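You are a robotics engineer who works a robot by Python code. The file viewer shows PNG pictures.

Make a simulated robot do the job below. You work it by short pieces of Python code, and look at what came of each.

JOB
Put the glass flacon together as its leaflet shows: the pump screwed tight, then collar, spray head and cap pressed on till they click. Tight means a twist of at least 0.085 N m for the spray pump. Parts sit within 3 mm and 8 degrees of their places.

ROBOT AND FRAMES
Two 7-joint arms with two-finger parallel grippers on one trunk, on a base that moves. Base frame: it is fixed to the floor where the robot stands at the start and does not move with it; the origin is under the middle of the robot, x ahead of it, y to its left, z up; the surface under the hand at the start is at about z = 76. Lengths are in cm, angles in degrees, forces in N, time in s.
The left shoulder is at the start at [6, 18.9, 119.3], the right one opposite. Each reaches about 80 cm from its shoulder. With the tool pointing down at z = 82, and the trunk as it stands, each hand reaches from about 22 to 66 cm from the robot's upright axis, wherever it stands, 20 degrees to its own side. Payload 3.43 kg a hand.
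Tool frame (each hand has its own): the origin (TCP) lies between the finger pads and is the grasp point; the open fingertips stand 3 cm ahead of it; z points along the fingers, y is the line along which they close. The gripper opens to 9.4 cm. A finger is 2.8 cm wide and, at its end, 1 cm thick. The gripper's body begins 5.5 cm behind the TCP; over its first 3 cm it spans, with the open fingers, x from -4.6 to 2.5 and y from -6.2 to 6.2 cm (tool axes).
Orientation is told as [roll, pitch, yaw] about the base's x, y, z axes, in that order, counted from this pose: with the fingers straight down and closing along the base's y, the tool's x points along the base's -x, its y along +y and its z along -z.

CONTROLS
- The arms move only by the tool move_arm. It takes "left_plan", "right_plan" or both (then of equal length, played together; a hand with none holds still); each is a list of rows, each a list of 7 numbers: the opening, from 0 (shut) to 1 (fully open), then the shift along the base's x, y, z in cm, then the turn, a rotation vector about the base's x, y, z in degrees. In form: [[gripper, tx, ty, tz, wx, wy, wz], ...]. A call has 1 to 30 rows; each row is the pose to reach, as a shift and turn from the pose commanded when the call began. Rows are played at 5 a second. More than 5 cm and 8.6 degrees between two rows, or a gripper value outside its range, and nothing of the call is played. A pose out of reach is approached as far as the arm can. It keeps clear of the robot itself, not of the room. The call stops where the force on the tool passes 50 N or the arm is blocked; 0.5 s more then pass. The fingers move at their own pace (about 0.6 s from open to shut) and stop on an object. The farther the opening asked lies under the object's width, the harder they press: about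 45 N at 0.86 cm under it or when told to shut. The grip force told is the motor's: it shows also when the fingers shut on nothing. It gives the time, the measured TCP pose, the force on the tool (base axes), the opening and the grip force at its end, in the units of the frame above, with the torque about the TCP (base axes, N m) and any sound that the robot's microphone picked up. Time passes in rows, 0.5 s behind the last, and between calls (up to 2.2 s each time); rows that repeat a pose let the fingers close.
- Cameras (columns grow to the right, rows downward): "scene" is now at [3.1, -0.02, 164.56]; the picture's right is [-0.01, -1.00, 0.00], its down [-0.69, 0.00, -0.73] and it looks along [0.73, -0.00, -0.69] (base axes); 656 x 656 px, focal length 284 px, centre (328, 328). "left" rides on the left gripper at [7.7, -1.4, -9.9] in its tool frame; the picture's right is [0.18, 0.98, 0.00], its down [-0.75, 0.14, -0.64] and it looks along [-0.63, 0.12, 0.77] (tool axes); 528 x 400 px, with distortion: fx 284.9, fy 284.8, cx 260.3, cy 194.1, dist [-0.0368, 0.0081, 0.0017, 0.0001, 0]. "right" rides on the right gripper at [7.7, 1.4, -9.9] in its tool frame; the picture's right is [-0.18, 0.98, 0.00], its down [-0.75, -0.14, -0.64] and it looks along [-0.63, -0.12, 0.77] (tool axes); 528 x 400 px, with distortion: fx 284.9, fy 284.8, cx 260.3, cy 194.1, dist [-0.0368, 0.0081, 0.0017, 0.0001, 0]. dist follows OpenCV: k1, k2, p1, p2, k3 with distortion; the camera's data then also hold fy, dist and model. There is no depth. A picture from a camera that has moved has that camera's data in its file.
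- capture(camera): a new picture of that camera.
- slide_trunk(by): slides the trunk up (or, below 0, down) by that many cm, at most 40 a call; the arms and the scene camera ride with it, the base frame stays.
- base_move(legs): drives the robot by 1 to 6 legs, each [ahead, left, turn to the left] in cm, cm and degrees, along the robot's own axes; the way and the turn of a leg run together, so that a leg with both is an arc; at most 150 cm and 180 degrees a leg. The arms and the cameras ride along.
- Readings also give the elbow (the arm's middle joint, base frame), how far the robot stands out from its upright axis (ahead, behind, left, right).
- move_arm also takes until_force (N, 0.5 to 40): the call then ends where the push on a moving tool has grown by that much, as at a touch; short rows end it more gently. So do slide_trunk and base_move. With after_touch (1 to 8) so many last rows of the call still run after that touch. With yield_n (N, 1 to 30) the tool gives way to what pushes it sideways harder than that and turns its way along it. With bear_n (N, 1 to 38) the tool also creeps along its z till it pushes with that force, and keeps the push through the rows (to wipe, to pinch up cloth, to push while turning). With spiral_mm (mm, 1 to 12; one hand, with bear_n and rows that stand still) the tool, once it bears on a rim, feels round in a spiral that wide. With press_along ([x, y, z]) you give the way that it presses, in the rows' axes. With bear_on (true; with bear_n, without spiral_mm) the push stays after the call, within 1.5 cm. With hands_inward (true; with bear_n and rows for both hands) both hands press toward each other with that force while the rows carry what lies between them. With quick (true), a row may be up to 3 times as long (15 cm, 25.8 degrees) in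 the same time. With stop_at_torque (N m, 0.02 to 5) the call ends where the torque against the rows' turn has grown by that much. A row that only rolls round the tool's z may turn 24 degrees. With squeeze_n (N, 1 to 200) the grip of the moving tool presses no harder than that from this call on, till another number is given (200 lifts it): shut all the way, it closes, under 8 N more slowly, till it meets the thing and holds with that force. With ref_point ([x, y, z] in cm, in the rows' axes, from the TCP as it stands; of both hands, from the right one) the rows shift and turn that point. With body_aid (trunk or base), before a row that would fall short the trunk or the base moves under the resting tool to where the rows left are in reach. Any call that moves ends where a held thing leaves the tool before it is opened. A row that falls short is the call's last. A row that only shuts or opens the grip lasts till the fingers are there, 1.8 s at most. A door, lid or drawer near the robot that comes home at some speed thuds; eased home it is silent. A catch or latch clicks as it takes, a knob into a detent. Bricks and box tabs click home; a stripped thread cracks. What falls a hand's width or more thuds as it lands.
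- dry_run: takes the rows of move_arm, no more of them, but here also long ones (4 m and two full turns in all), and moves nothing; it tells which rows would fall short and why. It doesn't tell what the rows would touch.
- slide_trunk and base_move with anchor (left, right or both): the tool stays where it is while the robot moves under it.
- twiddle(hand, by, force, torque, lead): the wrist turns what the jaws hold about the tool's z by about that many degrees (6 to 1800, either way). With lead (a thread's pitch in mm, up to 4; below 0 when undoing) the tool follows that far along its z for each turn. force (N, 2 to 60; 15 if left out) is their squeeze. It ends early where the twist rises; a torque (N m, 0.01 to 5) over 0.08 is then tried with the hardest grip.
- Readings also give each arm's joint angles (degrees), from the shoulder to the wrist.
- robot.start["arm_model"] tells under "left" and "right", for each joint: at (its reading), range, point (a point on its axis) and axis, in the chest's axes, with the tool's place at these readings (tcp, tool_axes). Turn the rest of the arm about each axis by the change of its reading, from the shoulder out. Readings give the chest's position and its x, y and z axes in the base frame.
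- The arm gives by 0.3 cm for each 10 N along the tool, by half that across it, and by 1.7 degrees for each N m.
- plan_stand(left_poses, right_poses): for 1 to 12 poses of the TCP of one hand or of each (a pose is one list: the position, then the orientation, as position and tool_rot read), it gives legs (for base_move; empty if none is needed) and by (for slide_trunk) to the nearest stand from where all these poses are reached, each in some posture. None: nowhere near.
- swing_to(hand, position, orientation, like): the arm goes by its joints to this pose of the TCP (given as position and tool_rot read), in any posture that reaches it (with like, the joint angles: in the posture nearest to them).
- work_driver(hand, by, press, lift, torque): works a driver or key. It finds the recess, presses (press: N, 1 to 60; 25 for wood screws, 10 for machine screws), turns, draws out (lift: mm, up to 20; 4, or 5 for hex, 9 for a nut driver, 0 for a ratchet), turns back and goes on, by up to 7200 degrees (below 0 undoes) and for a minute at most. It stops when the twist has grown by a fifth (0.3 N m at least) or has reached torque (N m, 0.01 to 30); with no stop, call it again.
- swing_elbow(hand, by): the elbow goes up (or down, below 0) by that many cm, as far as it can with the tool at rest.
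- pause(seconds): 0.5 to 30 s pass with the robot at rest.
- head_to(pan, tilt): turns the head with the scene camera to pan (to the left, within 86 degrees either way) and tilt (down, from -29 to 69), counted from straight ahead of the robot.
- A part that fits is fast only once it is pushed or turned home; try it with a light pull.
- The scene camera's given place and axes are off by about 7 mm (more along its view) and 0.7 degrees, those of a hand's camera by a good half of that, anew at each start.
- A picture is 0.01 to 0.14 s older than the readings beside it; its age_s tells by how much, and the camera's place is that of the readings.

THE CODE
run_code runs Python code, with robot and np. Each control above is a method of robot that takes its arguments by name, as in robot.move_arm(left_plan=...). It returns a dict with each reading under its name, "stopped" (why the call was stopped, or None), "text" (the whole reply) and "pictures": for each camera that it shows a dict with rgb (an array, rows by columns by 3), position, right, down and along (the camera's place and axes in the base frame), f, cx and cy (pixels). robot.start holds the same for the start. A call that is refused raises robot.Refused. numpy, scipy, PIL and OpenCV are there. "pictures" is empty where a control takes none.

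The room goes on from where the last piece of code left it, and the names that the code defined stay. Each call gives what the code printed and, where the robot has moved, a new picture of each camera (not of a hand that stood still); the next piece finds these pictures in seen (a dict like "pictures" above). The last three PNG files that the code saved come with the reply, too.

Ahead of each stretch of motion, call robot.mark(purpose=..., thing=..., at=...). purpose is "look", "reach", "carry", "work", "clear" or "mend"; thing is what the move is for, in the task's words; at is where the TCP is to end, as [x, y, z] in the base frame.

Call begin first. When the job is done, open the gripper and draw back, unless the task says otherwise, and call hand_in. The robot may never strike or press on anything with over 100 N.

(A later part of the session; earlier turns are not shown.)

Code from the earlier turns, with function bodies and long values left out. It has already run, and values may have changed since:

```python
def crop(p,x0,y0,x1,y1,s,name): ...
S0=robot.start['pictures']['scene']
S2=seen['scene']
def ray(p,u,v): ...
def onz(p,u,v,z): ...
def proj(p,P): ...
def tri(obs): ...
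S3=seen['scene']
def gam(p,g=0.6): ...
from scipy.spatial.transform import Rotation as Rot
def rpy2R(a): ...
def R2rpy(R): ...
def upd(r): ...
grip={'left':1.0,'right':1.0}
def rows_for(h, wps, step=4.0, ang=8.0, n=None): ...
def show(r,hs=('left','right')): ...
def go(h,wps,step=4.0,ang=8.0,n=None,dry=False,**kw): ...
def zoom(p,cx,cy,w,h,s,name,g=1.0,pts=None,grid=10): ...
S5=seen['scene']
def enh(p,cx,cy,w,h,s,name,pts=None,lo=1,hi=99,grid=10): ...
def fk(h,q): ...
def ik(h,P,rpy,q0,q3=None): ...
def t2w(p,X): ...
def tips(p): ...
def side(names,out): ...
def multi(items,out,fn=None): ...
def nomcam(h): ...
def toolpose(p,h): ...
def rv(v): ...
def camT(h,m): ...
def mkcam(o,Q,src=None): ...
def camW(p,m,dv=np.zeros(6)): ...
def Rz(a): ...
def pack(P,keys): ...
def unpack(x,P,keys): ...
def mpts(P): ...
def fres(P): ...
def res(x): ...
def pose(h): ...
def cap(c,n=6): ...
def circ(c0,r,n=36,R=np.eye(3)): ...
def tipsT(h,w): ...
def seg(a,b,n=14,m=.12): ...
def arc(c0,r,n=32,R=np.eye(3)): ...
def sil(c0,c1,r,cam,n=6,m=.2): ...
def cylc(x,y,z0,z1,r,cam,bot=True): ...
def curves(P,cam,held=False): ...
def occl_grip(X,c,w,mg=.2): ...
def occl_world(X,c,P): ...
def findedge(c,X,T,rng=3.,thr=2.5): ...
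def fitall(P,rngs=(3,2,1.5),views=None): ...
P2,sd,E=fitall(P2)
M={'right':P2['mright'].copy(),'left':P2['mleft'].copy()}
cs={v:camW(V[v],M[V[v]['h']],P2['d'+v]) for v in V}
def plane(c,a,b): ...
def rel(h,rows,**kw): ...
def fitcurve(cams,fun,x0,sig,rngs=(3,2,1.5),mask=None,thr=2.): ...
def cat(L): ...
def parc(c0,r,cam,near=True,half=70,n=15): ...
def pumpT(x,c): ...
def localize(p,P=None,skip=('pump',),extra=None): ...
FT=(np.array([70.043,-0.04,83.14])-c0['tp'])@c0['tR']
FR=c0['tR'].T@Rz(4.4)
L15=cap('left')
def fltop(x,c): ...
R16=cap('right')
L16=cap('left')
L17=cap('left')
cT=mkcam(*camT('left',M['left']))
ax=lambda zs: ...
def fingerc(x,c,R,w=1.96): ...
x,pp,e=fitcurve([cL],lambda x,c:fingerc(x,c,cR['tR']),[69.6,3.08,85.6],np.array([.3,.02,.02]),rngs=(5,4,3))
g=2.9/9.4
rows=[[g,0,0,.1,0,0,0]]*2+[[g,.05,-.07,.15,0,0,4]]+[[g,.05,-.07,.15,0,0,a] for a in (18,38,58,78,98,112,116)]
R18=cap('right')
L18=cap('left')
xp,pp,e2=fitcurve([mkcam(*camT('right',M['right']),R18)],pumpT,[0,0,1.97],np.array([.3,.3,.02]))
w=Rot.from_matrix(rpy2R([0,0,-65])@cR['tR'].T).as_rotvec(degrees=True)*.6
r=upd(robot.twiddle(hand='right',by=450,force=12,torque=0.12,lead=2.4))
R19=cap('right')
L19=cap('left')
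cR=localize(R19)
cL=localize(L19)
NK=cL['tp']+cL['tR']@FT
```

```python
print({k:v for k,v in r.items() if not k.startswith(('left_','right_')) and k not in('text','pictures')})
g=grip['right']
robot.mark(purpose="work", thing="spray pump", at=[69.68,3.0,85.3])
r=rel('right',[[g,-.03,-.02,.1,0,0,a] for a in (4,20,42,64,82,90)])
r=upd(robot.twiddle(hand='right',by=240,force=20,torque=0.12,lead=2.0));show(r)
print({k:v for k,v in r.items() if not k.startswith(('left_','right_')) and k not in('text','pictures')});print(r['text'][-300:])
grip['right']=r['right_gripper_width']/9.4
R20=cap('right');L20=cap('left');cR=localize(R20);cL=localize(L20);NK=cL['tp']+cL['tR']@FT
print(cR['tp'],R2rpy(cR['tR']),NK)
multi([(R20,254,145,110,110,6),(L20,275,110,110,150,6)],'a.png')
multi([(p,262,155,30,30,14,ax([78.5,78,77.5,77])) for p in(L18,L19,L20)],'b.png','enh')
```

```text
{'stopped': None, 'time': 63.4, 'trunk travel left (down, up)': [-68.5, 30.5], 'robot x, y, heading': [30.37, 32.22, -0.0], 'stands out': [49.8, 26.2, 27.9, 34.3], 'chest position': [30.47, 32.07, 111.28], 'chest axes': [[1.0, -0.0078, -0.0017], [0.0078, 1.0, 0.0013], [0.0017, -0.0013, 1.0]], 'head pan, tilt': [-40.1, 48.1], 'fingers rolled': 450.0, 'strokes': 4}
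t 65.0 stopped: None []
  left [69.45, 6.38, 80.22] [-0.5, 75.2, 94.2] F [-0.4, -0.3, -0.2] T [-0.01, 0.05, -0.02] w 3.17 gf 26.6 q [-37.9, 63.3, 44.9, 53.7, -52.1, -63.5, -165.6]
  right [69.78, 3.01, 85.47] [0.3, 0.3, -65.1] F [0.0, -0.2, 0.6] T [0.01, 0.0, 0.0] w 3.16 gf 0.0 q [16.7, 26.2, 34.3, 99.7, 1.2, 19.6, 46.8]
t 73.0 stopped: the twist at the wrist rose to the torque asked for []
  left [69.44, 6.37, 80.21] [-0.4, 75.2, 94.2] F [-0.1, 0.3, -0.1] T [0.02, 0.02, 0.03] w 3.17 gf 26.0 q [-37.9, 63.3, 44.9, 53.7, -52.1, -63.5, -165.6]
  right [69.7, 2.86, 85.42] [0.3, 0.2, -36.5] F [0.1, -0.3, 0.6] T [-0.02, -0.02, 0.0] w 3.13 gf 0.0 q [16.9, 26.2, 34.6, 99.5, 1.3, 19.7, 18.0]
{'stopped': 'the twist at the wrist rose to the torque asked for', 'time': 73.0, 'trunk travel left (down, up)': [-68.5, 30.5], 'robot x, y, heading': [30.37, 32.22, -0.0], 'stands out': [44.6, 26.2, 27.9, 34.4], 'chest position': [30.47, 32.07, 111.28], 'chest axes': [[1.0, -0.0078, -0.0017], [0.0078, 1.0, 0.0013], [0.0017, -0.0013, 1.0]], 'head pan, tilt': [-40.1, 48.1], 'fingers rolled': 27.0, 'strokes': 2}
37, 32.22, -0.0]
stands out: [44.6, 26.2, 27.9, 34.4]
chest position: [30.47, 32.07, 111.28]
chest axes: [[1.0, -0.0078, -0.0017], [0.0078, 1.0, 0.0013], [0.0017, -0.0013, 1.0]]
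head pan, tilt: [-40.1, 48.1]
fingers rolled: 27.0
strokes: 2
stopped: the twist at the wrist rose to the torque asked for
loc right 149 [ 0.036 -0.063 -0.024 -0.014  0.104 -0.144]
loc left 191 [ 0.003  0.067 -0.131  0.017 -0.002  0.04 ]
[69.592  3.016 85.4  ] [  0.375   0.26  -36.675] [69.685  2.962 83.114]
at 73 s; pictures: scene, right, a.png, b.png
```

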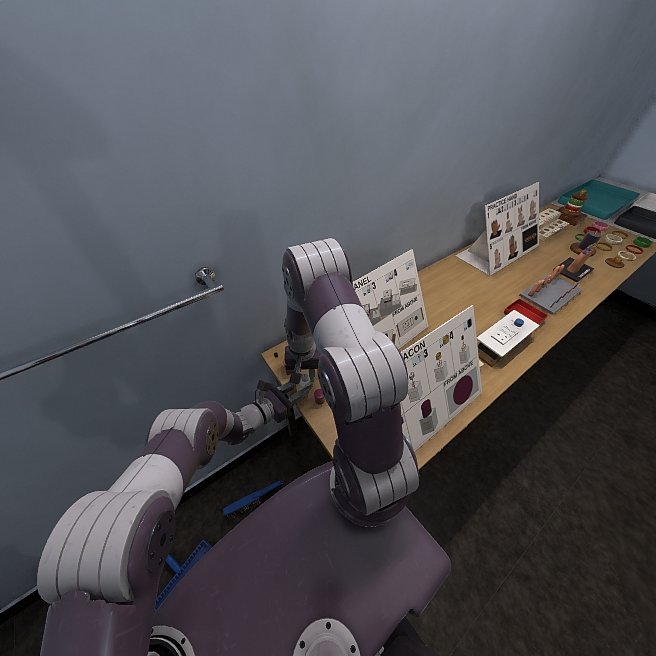

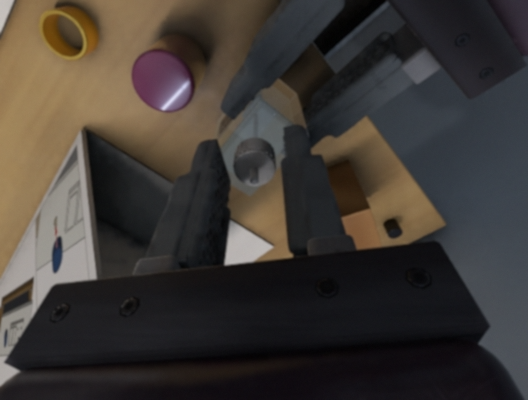

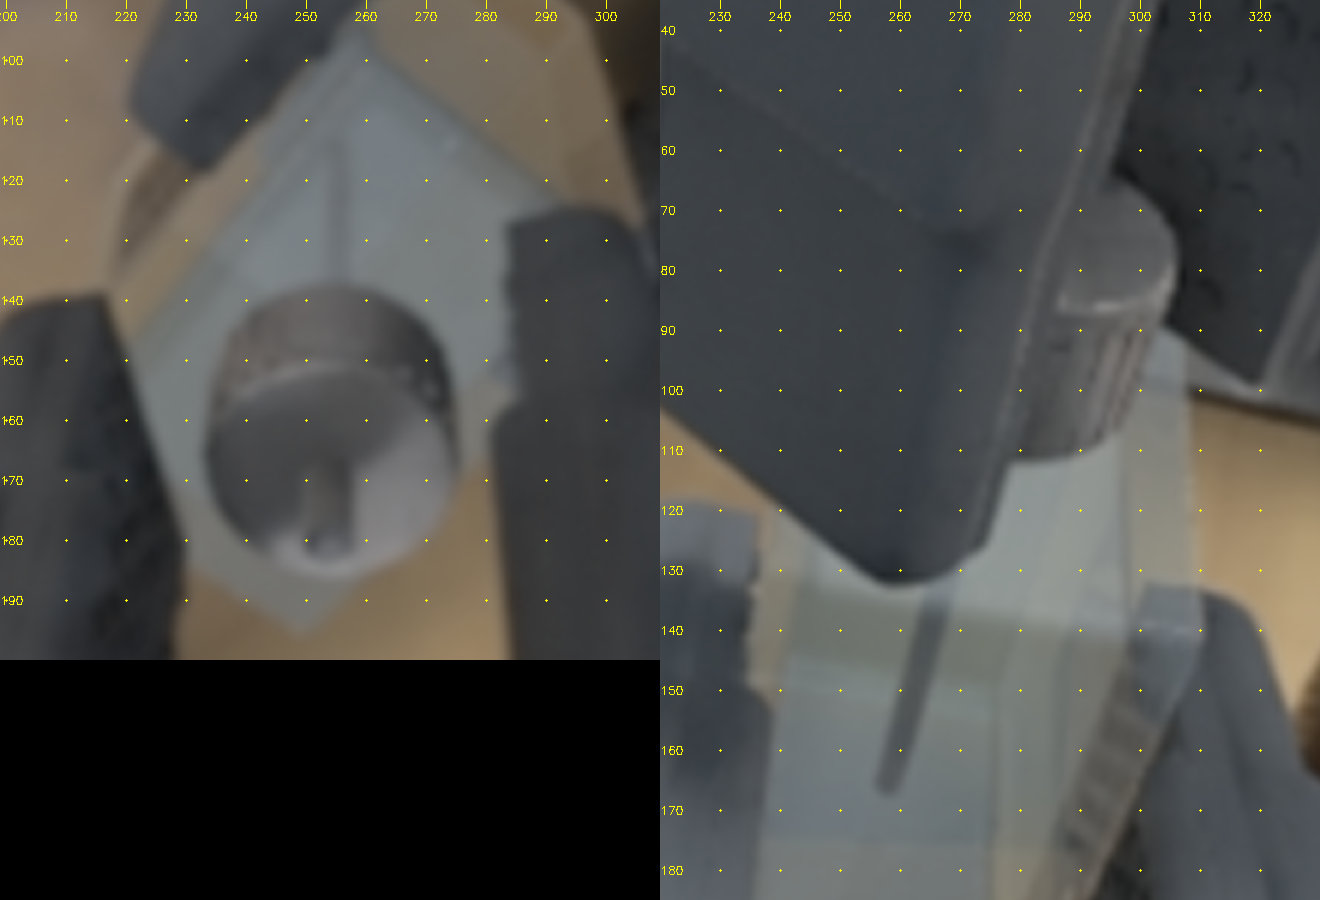

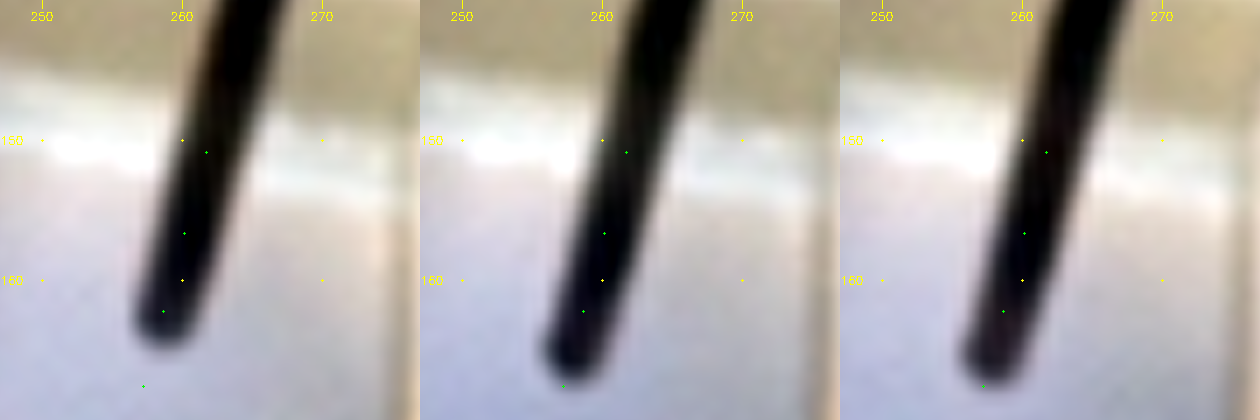

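```python
S20=seen['scene']
print('scent TR',tri([(S3,420.5,277),(S5,463.5,325),(S20,473,305)]),'switch TR',tri([(S3,379,236),(S5,408.5,268.5),(S20,412,249.5)]))
for z in(101,103):print(onz(S0,320.3,370.3,z),onz(S2,489,356,z))
cR18=localize(R18);cL18=localize(L18);cR20=cR;cL20=cL
def colf(x,c):
    o=c['position'];return cat([arc([x[0],x[1],x[2]],x[4]),parc([x[0],x[1],x[2]],x[3],o,False,80),parc([x[0],x[1],x[5]],x[3],o,True,80),sil([x[0],x[1],x[5]],[x[0],x[1],x[2]],x[3],o)])
cams=[cR18,cR20,cL20,cs['L11'],cs['L9']]
COL,pp,e=fitcurve(cams,colf,[58.7,-.5,77.45,1.2,1.03,75.87],np.array([.5,.5,.5,.2,.2,.08]));print('collar',COL,e)
multi([(c,*q.mean(0).astype(int),70,70,5,q) for c,q in zip(cams[:4],pp)],'a.png')
def cylf(x,c):
    o=c['position'];return cat([parc([x[0],x[1],x[2]],x[3],o,False,80),parc([x[0],x[1],x[4]],x[3],o,True,80),sil([x[0],x[1],x[4]],[x[0],x[1],x[2]],x[3],o)])
cams=[cR18,cR20,cs['L8'],cs['R7'],cs['R8b']]
HD,pp,e=fitcurve(cams,cylf,[86.55,3.2,77.25,.62,75.87],np.array([.5,.5,.5,.2,.08]));print('head',HD,e)
multi([(c,*q.mean(0).astype(int),40,40,7,q) for c,q in zip(cams,pp)],'b.png')
cams=[cR18,cR20,cs['L8'],cs['R7'],localize(R16)]
CP,pp,e=fitcurve(cams,cylf,[64.14,1.9,79.8,1.57,75.87],np.array([.5,.5,.5,.2,.08]));print('cap',CP,e)
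multi([(c,*q.mean(0).astype(int),90,90,3,q) for c,q in zip(cams,pp)],'c.png')
```

```text
scent TR (array([ 47.836, -39.743, 102.7  ]), [array([-0.4,  0.6]), array([ 0.1, -0.2]), array([ 0.5, -0.6])]) switch TR (array([ 76.165, -49.822, 101.908]), [array([-0.1,  0.4]), array([-0.4,  0.1]), array([ 0.6, -0.6])])
[ 52.971   1.826 101.   ] [ 52.508   1.876 101.   ]
[ 51.402   1.768 103.   ] [ 50.8     1.993 103.   ]
loc right 258 [ 0.073 -0.04  -0.132 -0.045  0.103 -0.032]
loc left 188 [ 0.006  0.075 -0.129  0.014  0.006  0.031]
collar [58.653 -0.557 77.525  1.243  1.061 76.032] 0.5753965173434152
head [86.57   3.171 77.148  0.627 75.84 ] 0.18062066875104704
loc right 127 [ 0.075 -0.06   0.04  -0.017 -0.156 -0.025]
cap [64.144  1.895 79.799  1.581 75.832] 0.5687712726519916
at 73 s; pictures: a.png, b.png, c.png
```

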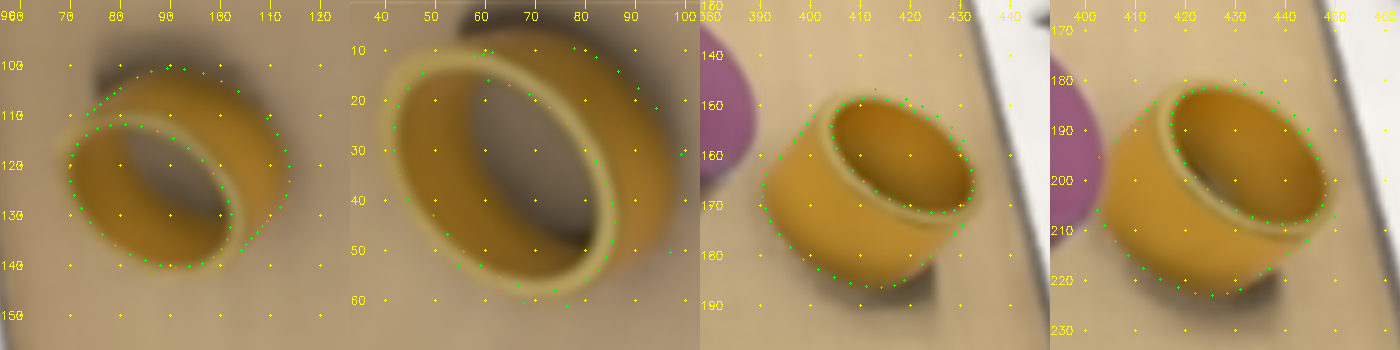

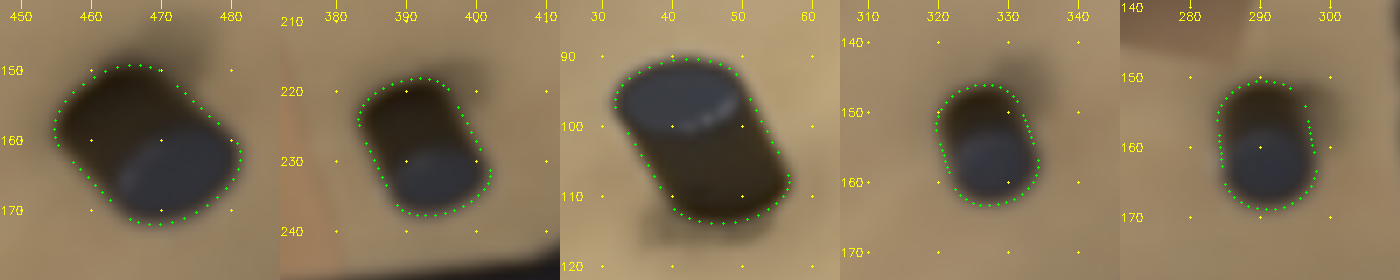

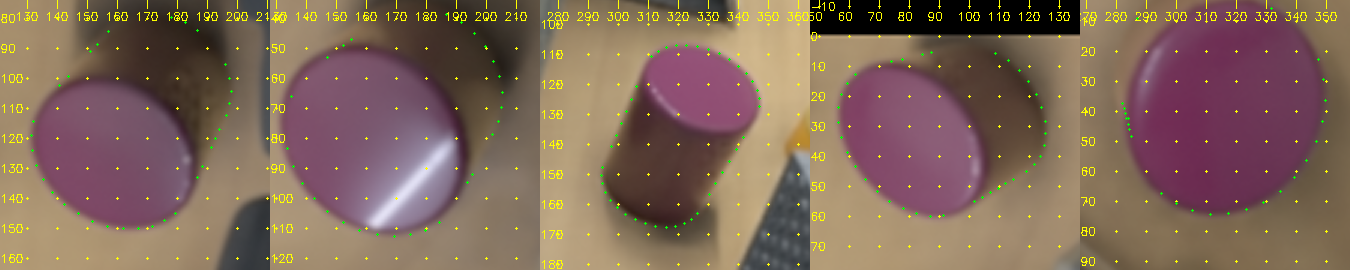

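```python
P2['col']=COL[:3].copy();P2['head']=HD[:3].copy();P2['cap']=CP[:3].copy()
p,R=pose('right')
wps=[(p+[0,0,2.2],None,None),(p+[-1.2,-.3,3.3],[0,0,-42],.35),([64.5,1.6,88.4],[0,0,-58],.37),([60.3,.2,86.5],[0,0,-73],.38),([58.9,-.45,83.6],[0,0,-80],.38),([COL[0],COL[1],81.3],[0,0,-80],.38)]
go('right',wps,step=2.5,dry=True)
robot.mark(purpose="reach", thing="collar", at=[COL[0],COL[1],79.3])
r=go('right',wps,step=2.5)
R21=cap('right');L21=cap('left');cR=localize(R21,skip=('pump','col'));cL=localize(L21,skip=('pump','col'))
x,pp,e=fitcurve([cR],colf,[COL[0],COL[1],77.5,1.235,1.06,75.9],np.array([.5,.5,.02,.02,.02,.02]),mask=lambda X,c:~occl_grip(X,c,R21['w'],.1));print(x,e,cR['tp'],R2rpy(cR['tR']))
multi([(R21,254,135,110,110,6,pp[0]),(L21,420,150,110,110,6)],'a.png')
```

```text
10 every row is in reach
t 75.6 stopped: None []
  right [58.56, -0.47, 81.34] [-0.2, -0.1, -79.6] F [-0.7, 0.1, -0.3] T [0.0, 0.01, -0.02] w 3.42 gf 0.2 q [30.9, 21.7, 46.1, 110.3, -5.6, 1.9, 54.0]
loc right 41 [ 0.063  0.014 -0.061  0.011  0.01  -0.001]
loc left 147 [ 0.018  0.066 -0.141  0.025 -0.041  0.005]
[58.577 -0.655 77.313  1.174  1.162 75.902] 0.8192138599532512 [58.652 -0.536 81.317] [ -0.129  -0.171 -79.592]
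at 76 s; pictures: scene, right, a.png
```

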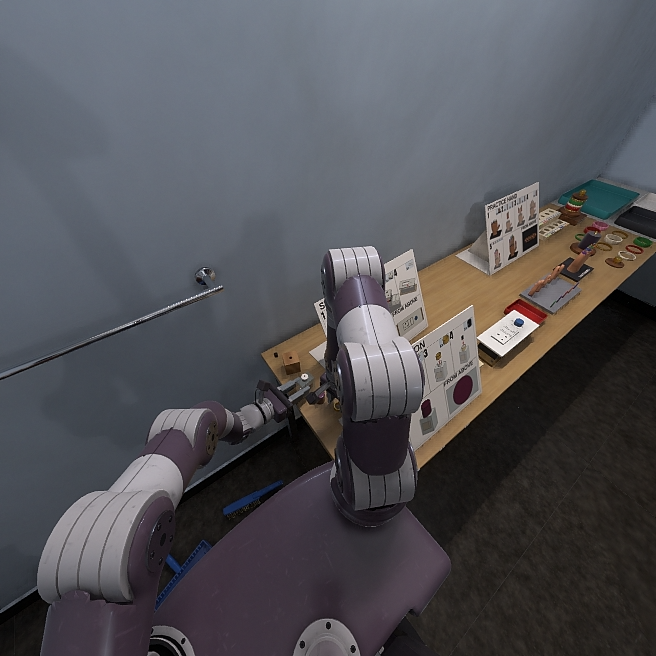

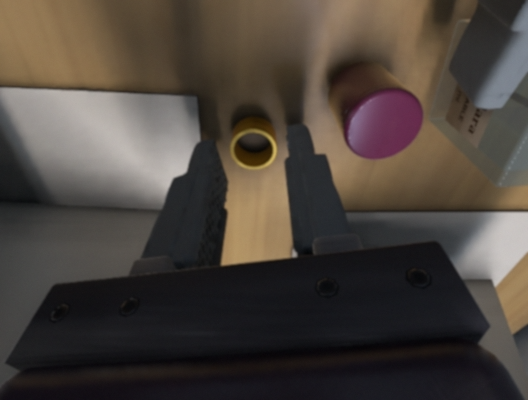

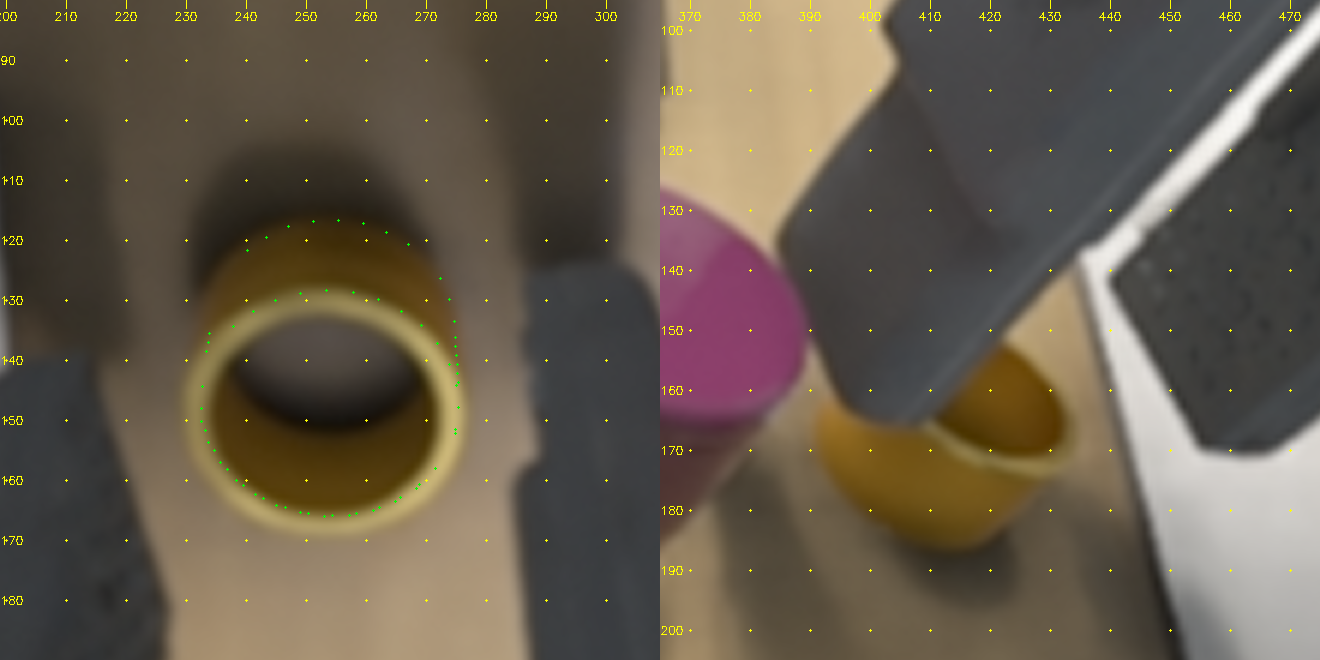

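```python
q=onz(cR,253.2,149.3,77.5);print(q)
def colf2(x,c):
    o=c['position'];return cat([arc([x[0],x[1],x[2]],x[4]),arc([x[0],x[1],x[2]],x[3]),parc([x[0],x[1],x[5]],x[4],o,False,50),parc([x[0],x[1],x[5]],x[3],o,True,50)])
x,pp,e=fitcurve([cR],colf2,[q[0],q[1],77.5,1.27,1.04,75.9],np.array([.5,.5,.02,.05,.05,.2]),rngs=(1.8,1.5),mask=lambda X,c:~occl_grip(X,c,R21['w'],.1));print(x,e)
xc,pp2,e=fitcurve([cR],cylf,CP,np.array([.5,.5,.02,.05,.02]),rngs=(4,3,2));print(xc,e)
zoom(R21,330,120,240,140,5,'a.png',.75,pts=np.vstack([pp[0],proj(cR,circ(CP[:3],CP[3])),proj(cR,circ(COL[:3],1.15,12))]))
W=R21['w']/2+.055
zoom(L21,420,150,110,110,8,'b.png',.75,pts=proj(cL,t2w(cR,[[a,b,3] for a in np.linspace(-1.35,1.35,7) for b in(-W,W)])))
```

```text
[58.545 -0.629 77.5  ]
[58.532 -0.667 77.499  1.255  1.042 76.058] 0.12668837302807426
[64.106  1.849 79.804  1.607 75.829] 0.6587268603440779
at 76 s; pictures: a.png, b.png
```

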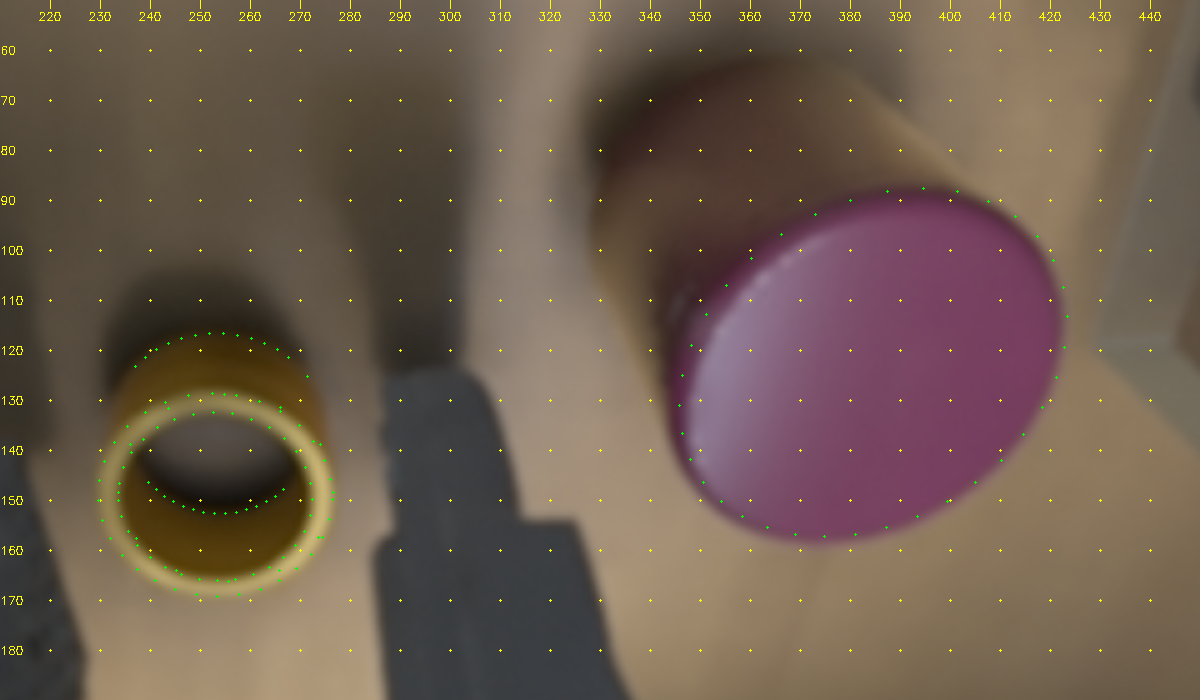

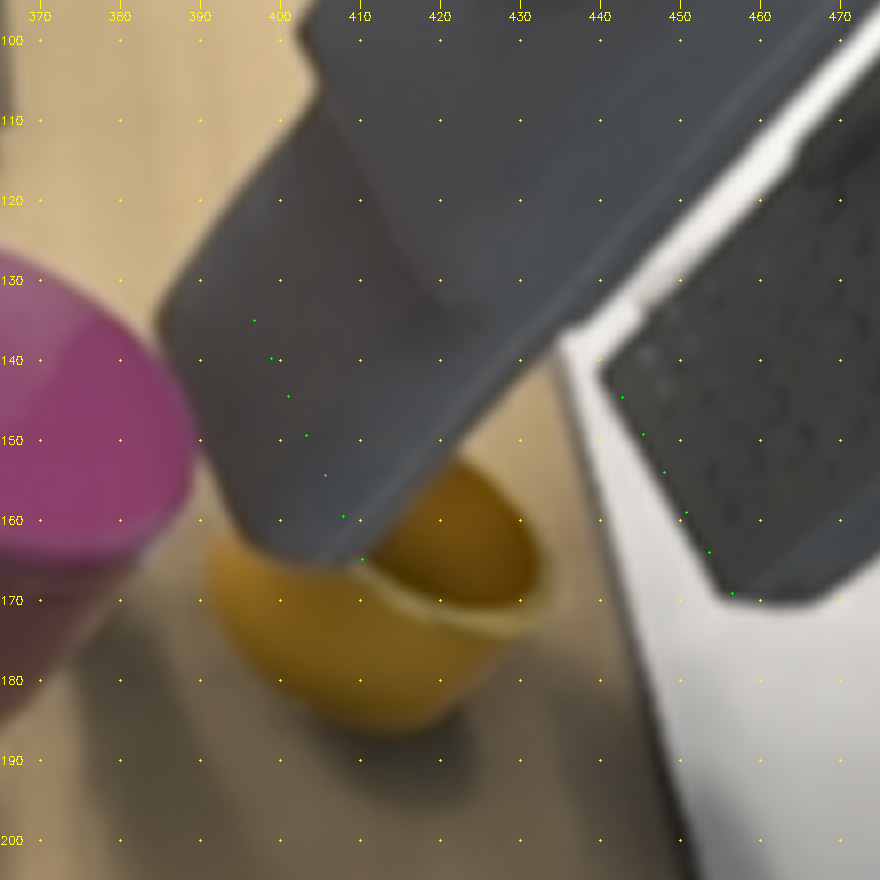

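```python
robot.mark(purpose="reach", thing="collar", at=[58.55,-.62,79.4])
d=np.array([-.10,-.08,-1.88,0,0,0]);g=grip['right']
r=rel('right',[[g,*(d*.5)],[g,*d],[0,*d],[0,*d]],squeeze_n=35)
R22=cap('right');L22=cap('left');print(pose('right')[0],R2rpy(pose('right')[1]))
def colT(x,c):
    o=c['position'];return cat([arc([x[0],x[1],x[2]],1.042,48),arc([x[0],x[1],x[2]],1.255,48),parc([x[0],x[1],x[2]+1.45],1.042,o,False,40),parc([x[0],x[1],x[2]+1.45],1.255,o,True,40)])
def toolcam(p):
    c=mkcam(*camT(p['h'],M[p['h']]),p);c['tp']=np.zeros(3);c['tR']=np.eye(3);return c
x,pp,e=fitcurve([toolcam(R22)],colT,[0,-.03,1.88],np.array([.3,.3,.03]),rngs=(1.8,1.5),mask=lambda X,c:~occl_grip(X,c,R22['w'],.12));print(x,e)
multi([(R22,254,155,110,110,6,pp[0]),(L22,420,160,110,110,6)],'a.png')
```

```text
t 77.3 stopped: None []
  left [69.44, 6.39, 80.22] [-0.5, 75.2, 94.2] F [0.1, 0.0, -0.2] T [0.02, 0.0, -0.01] w 3.17 gf 26.0 q [-37.9, 63.3, 44.9, 53.7, -52.2, -63.5, -165.5]
  right [58.48, -0.55, 79.42] [0.2, -0.2, -79.6] F [0.2, 1.0, -0.1] T [0.0, 0.01, 0.0] w 2.4 gf 31.6 q [31.3, 22.2, 51.9, 105.0, -7.2, 0.7, 55.1]
[58.413 -0.486 79.354] [  0.054  -0.204 -79.618]
[0.051 0.002 1.878] 0.28248875683691277
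at 77 s; pictures: scene, right, a.png
```

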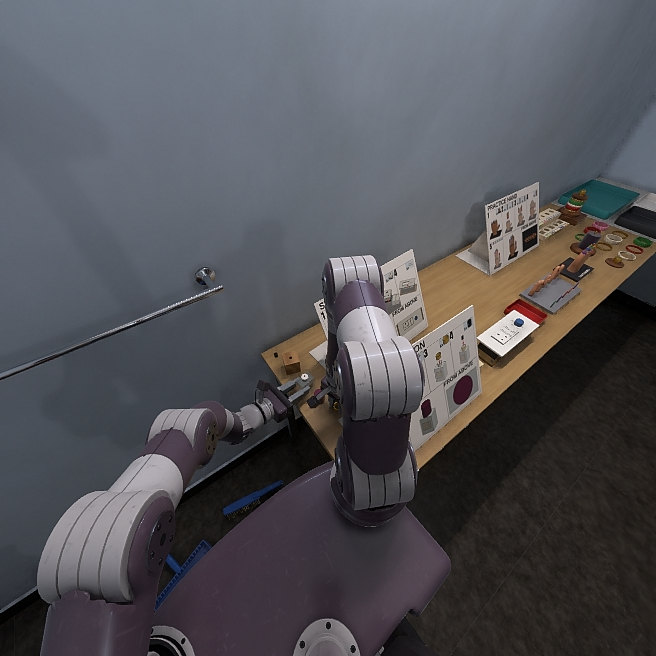

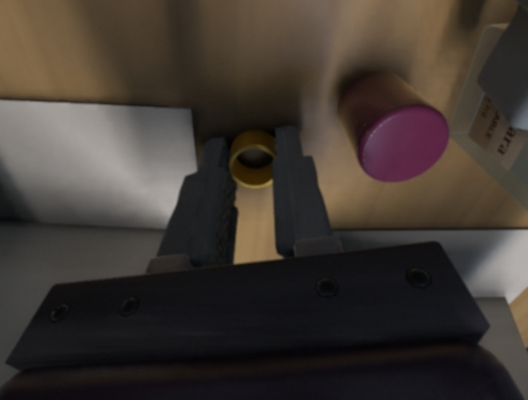

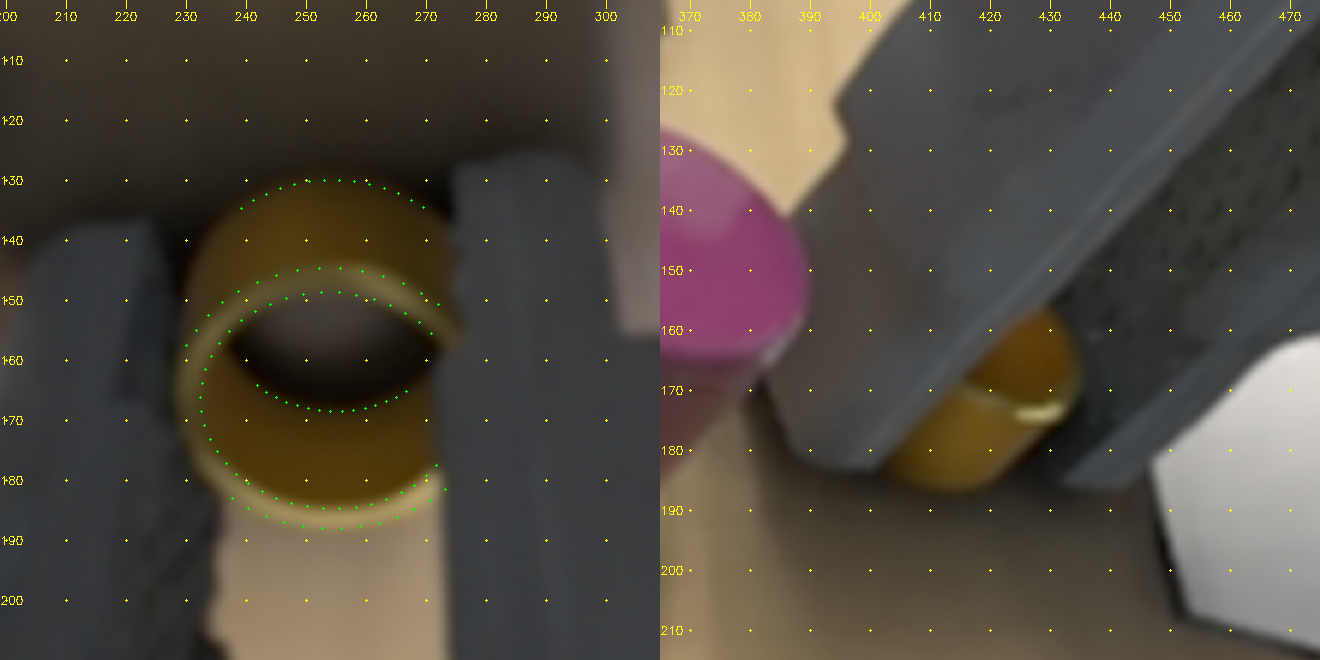

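```python
CT=x.copy();p,R=pose('right');Rt=rpy2R([0,0,-80])
NK=np.array([69.688,2.963,83.115]);t=NK-Rt@[CT[0],CT[1],0]
robot.mark(purpose="carry", thing="collar", at=[t[0],t[1],86.7])
wps=[(p+[0,0,1],None,None),(p+[.5,.1,4.8],None,None),(p+[2.8,.9,7.8],Rt,None),([t[0]-4.5,t[1]-1.4,88.8],Rt,None),([t[0]-1,t[1]-.3,88.8],Rt,None),([t[0],t[1],88.4],Rt,None),([t[0],t[1],87.8],Rt,None),([t[0],t[1],87.15],Rt,None)]
r=go('right',wps,step=2.5)
R23=cap('right');L23=cap('left');cR=localize(R23,skip=('pump','col'));cL=localize(L23,skip=('pump','col'));NK=cL['tp']+cL['tR']@FT
x,pp,e=fitcurve([toolcam(R23)],colT,CT,np.array([.3,.3,.03]),rngs=(1.8,1.5),mask=lambda X,c:~occl_grip(X,c,R23['w'],.12));print(x,e)
print(cR['tp'],R2rpy(cR['tR']),'collar bottom',t2w(cR,[x[0],x[1],x[2]+1.45]),'neck',NK)
multi([(R23,254,150,110,110,6,pp[0]),(L23,285,65,110,130,6)],'a.png')
```

```text
t 80.0 stopped: None []
  right [69.91, 2.79, 87.21] [-0.1, 0.0, -80.2] F [0.5, 0.0, 0.3] T [-0.02, 0.01, 0.02] w 2.4 gf 30.8 q [16.7, 22.8, 35.1, 99.0, -0.2, 23.0, 63.2]
loc right 244 [ 0.117 -0.087 -0.06  -0.036  0.033  0.002]
loc left 138 [ 0.021  0.069 -0.144  0.017 -0.041 -0.   ]
[ 0.042 -0.004  1.877] 0.44896310348310603
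[69.918  2.794 87.204] [ -0.177  -0.031 -80.093] collar bottom [69.897  2.831 83.877] neck [69.695  2.965 83.099]
at 80 s; pictures: scene, right, a.png
```

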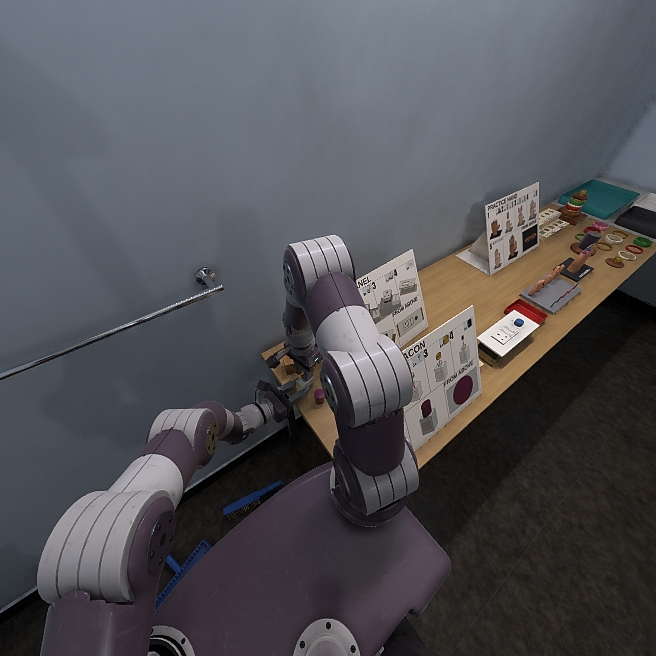

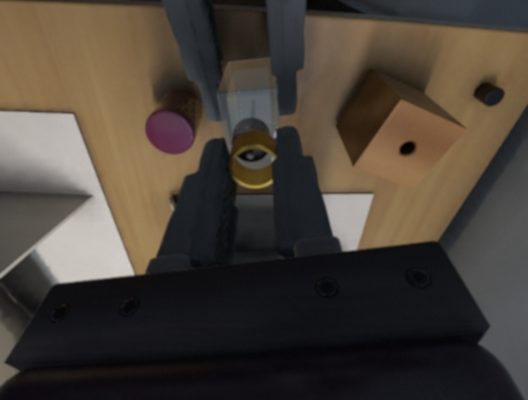

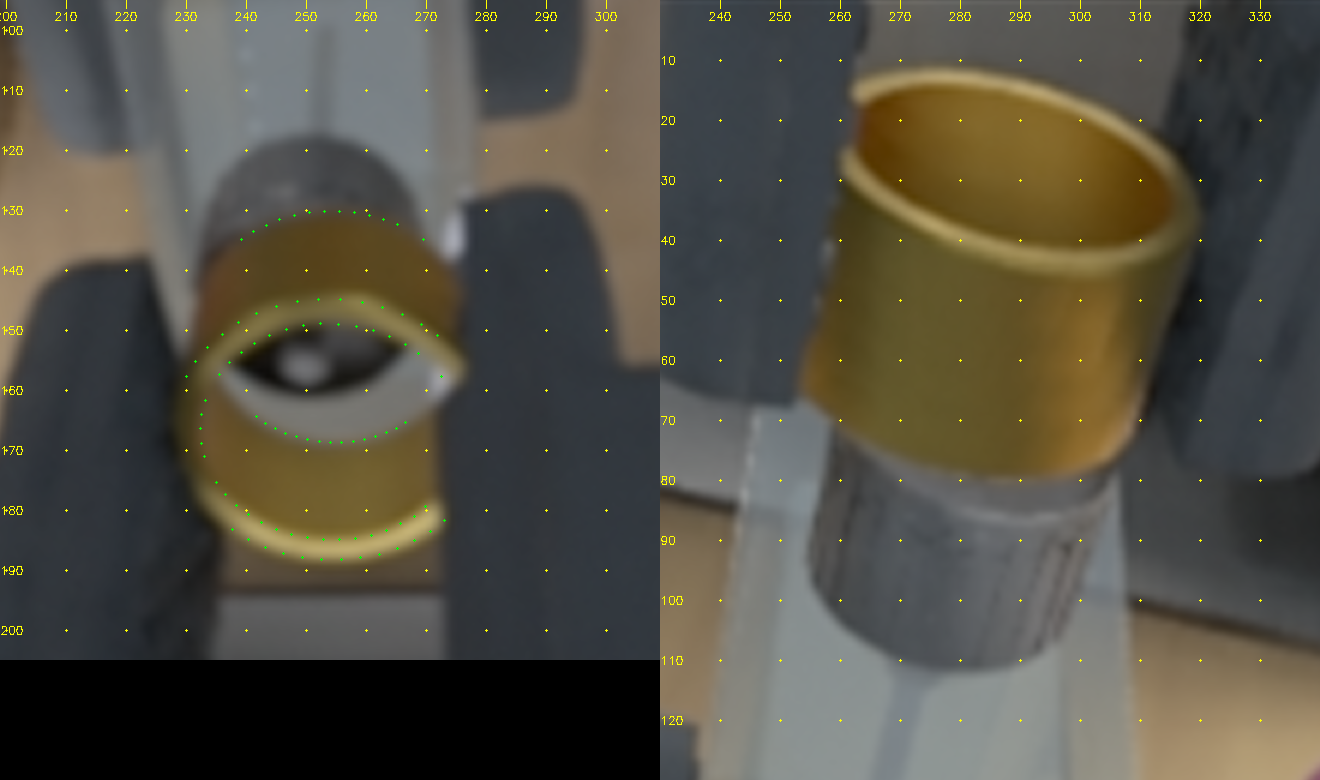

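```python
q=t2w(cR,x)
def colW(x,c):
    o=c['position'];return cat([arc([x[0],x[1],x[2]],1.042,48),arc([x[0],x[1],x[2]],x[3],48),parc([x[0],x[1],x[2]-x[4]],x[3],o,True,50)])
def mk(cR,w,mg=.12): return lambda X,c:~occl_grip(X,dict(c,tp=cR['tp'],tR=cR['tR']),w,mg)
xc,pp,e=fitcurve([cR,cL],colW,[*q,1.25,1.45],np.array([.5,.5,.5,.03,.1]),rngs=(1.8,1.5,1.2),mask=mk(cR,2.4));print('collar',q,xc,e)
def pumpW(x,c):
    o=c['position'];L=[parc([x[0],x[1],x[2]-x[4]],x[3],o,True,70)]
    L+=[parc([x[0],x[1],x[2]],x[3]-.03,o,False,35)] if c is cR else [sil([x[0],x[1],x[2]-x[4]],[x[0],x[1],x[2]-.2],x[3],o)]
    return cat(L)
xp,pq,e=fitcurve([cR,cL],pumpW,[NK[0],NK[1],83.38,1.025,1.35],np.array([.5,.5,.5,.03,.1]),rngs=(3,2,1.5));print('pump',xp,e)
multi([(R23,254,150,110,110,6,np.vstack([pp[0],pq[0]])),(L23,285,65,110,130,6,np.vstack([pp[1],pq[1]]))],'a.png')
print(xp[:2]-xc[:2],xc[2]-xc[4]-xp[2])
```

```text
collar [69.902  2.833 85.327] [69.897  2.853 85.348  1.257  1.409] 0.4119865136248467
pump [69.668  2.909 83.282  1.048  1.174] 0.25111577740002344
[-0.229  0.055] 0.657708370435671
at 80 s; pictures: a.png
```

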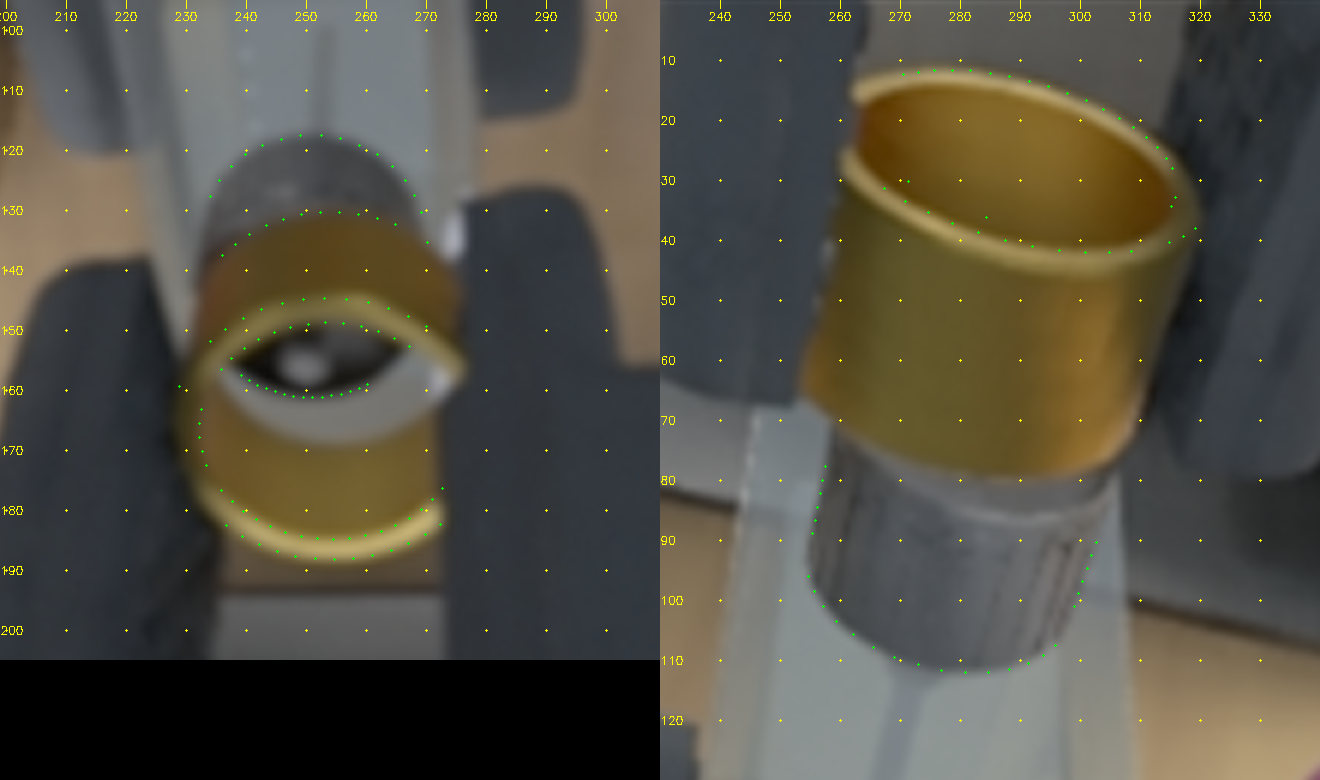

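```python
r=rel('right',[[0,-.13,.05,-.15,.08,0,0],[0,-.22,.08,-.38,.1,-.1,0]])
def measure_col():
    global cR,cL
    a=cap('right');b=cap('left');cR=localize(a,skip=('pump','col'));cL=localize(b,skip=('pump','col'));NK=cL['tp']+cL['tR']@FT
    q=t2w(cR,CT)
    xc,pp,e=fitcurve([cR,cL],colW,[*q,1.255,1.42],np.array([.5,.5,.5,.02,.03]),rngs=(1.8,1.5,1.2),mask=mk(cR,2.4));print('collar',q,xc,e)
    xp,pq,e=fitcurve([cR,cL],pumpW,[69.668,2.909,83.282,1.048,1.174],np.array([.5,.5,.01,.005,.01]),rngs=(2,1.5));print('pump',NK,xp,e)
    multi([(a,254,150,110,110,6,np.vstack([pp[0],pq[0]])),(b,285,65,110,130,6,np.vstack([pp[1],pq[1]]))],'a.png')
    print(cR['tp'],R2rpy(cR['tR']),'off',xp[:2]-xc[:2],xc[2]-xc[4]-xp[2])
    return a,b
R24,L24=measure_col()
```

```text
t 80.8 stopped: None []
  left [69.44, 6.37, 80.22] [-0.3, 75.2, 94.4] F [0.6, 0.2, 1.7] T [0.07, 0.01, 0.02] w 3.17 gf 26.0 q [-37.9, 63.3, 44.9, 53.7, -52.2, -63.5, -165.5]
  right [69.61, 2.81, 86.73] [-0.2, 0.1, -80.1] F [-0.3, 1.1, 0.1] T [0.05, -0.01, -0.02] w 2.4 gf 30.9 q [16.7, 23.1, 35.6, 99.2, -0.1, 22.2, 63.1]
loc right 240 [ 0.105  0.033 -0.064 -0.093 -0.027 -0.064]
loc left 140 [ 0.023  0.069 -0.141  0.011 -0.057 -0.002]
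collar [69.65   2.964 84.927] [69.641  2.976 84.946  1.257  1.407] 0.3770918856776595
pump [69.693  2.967 83.101] [69.666  2.91  83.281  1.047  1.173] 0.25594398973036303
[69.664  2.914 86.805] [ -0.212   0.033 -80.109] off [ 0.026 -0.066] 0.2584639970161362
at 81 s; pictures: scene, right, a.png
```

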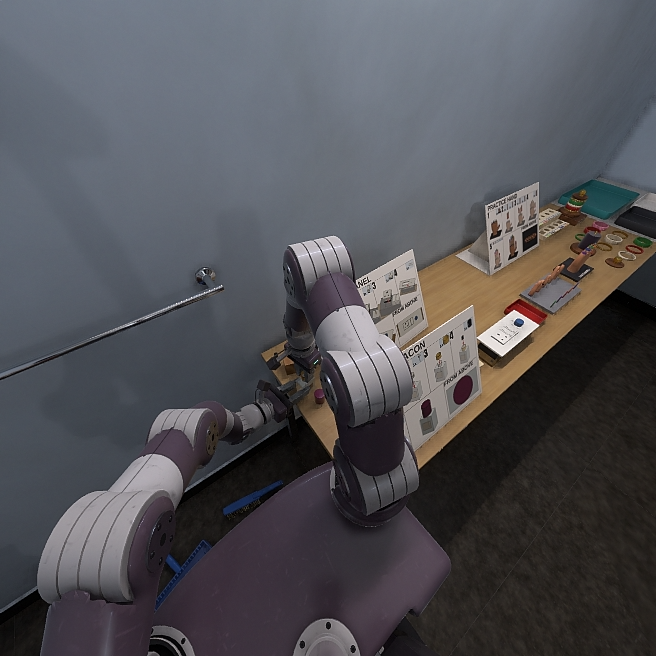

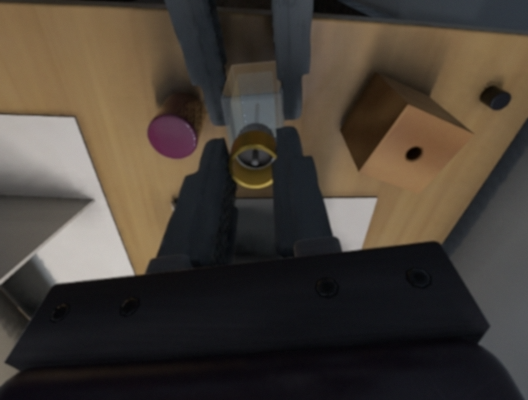

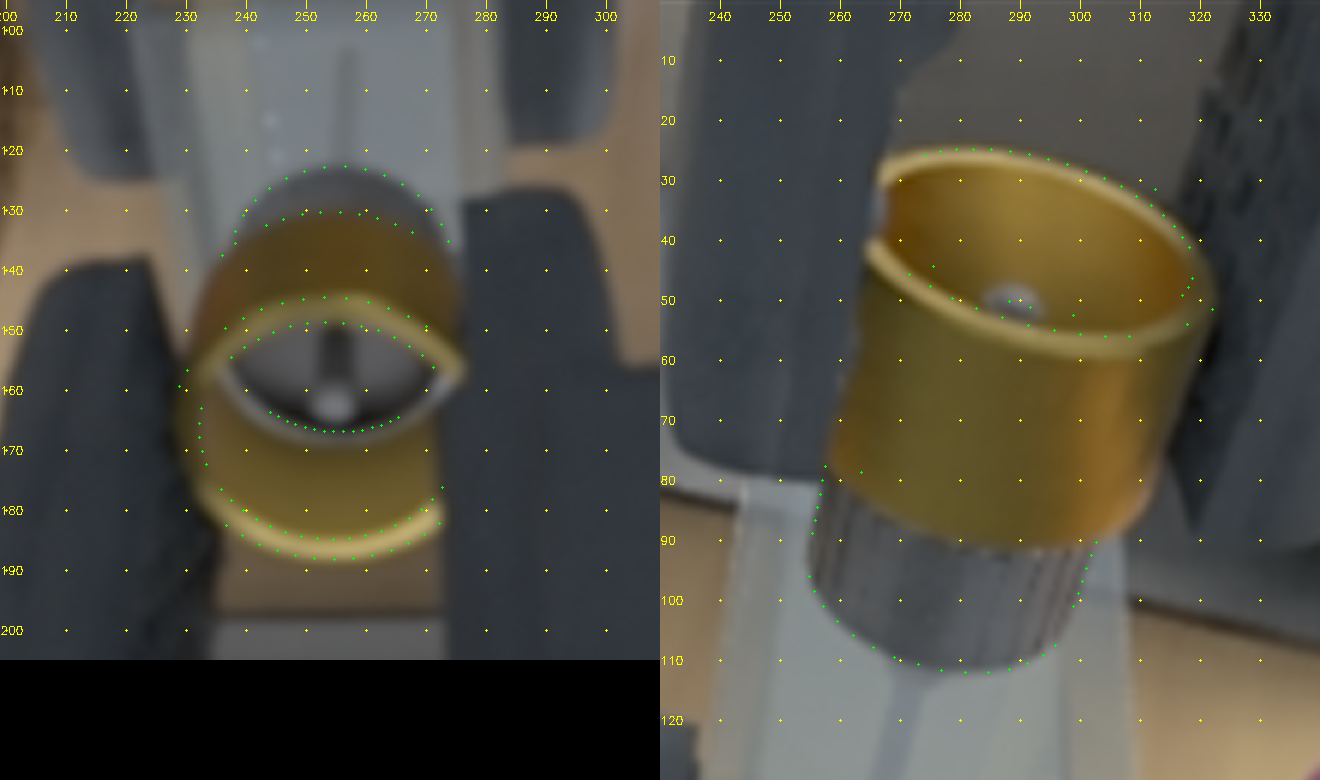

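```python
robot.mark(purpose="work", thing="collar", at=[69.68,2.9,85.35])
r=rel('right',[[0,.02,-.03,-z,0,0,0] for z in (.1,.2,.3,.45,.6,.8,1.0,1.2,1.35,1.5,1.6,1.7)],until_force=6);print(r['text'][-300:])
print(pose('right')[0])
R25=cap('right');L25=cap('left')
multi([(R25,254,150,110,110,6),(L25,285,75,110,130,6)],'a.png')
```

```text
t 82.2 stopped: stopped in row 4 (right hand): the force on the tool changed by as much as was asked; the commanded pose now lies on the row's line, as far along as the tool got []
  left [69.44, 6.35, 80.22] [-0.4, 75.1, 94.3] F [-0.3, -0.1, 2.4] T [0.03, 0.03, -0.02] w 3.17 gf 26.3 q [-38.0, 63.4, 44.8, 53.7, -52.1, -63.5, -165.5]
  right [69.7, 2.83, 86.74] [-0.1, 0.3, -80.1] F [-0.5, 0.4, 1.0] T [0.04, -0.01, -0.03] w 2.4 gf 30.5 q [17.0, 23.4, 35.6, 98.9, 0.6, 22.4, 62.1]
: [30.46, 32.1, 111.28]
chest axes: [[1.0, -0.0078, -0.0016], [0.0078, 1.0, 0.0011], [0.0016, -0.0011, 1.0]]
head pan, tilt: [-40.1, 48.1]
stopped in row 4 (right hand): the force on the tool changed by as much as was asked; the commanded pose now lies on the row's line, as far along as the tool got
[69.714  2.888 86.721]
at 82 s; pictures: scene, a.png
```

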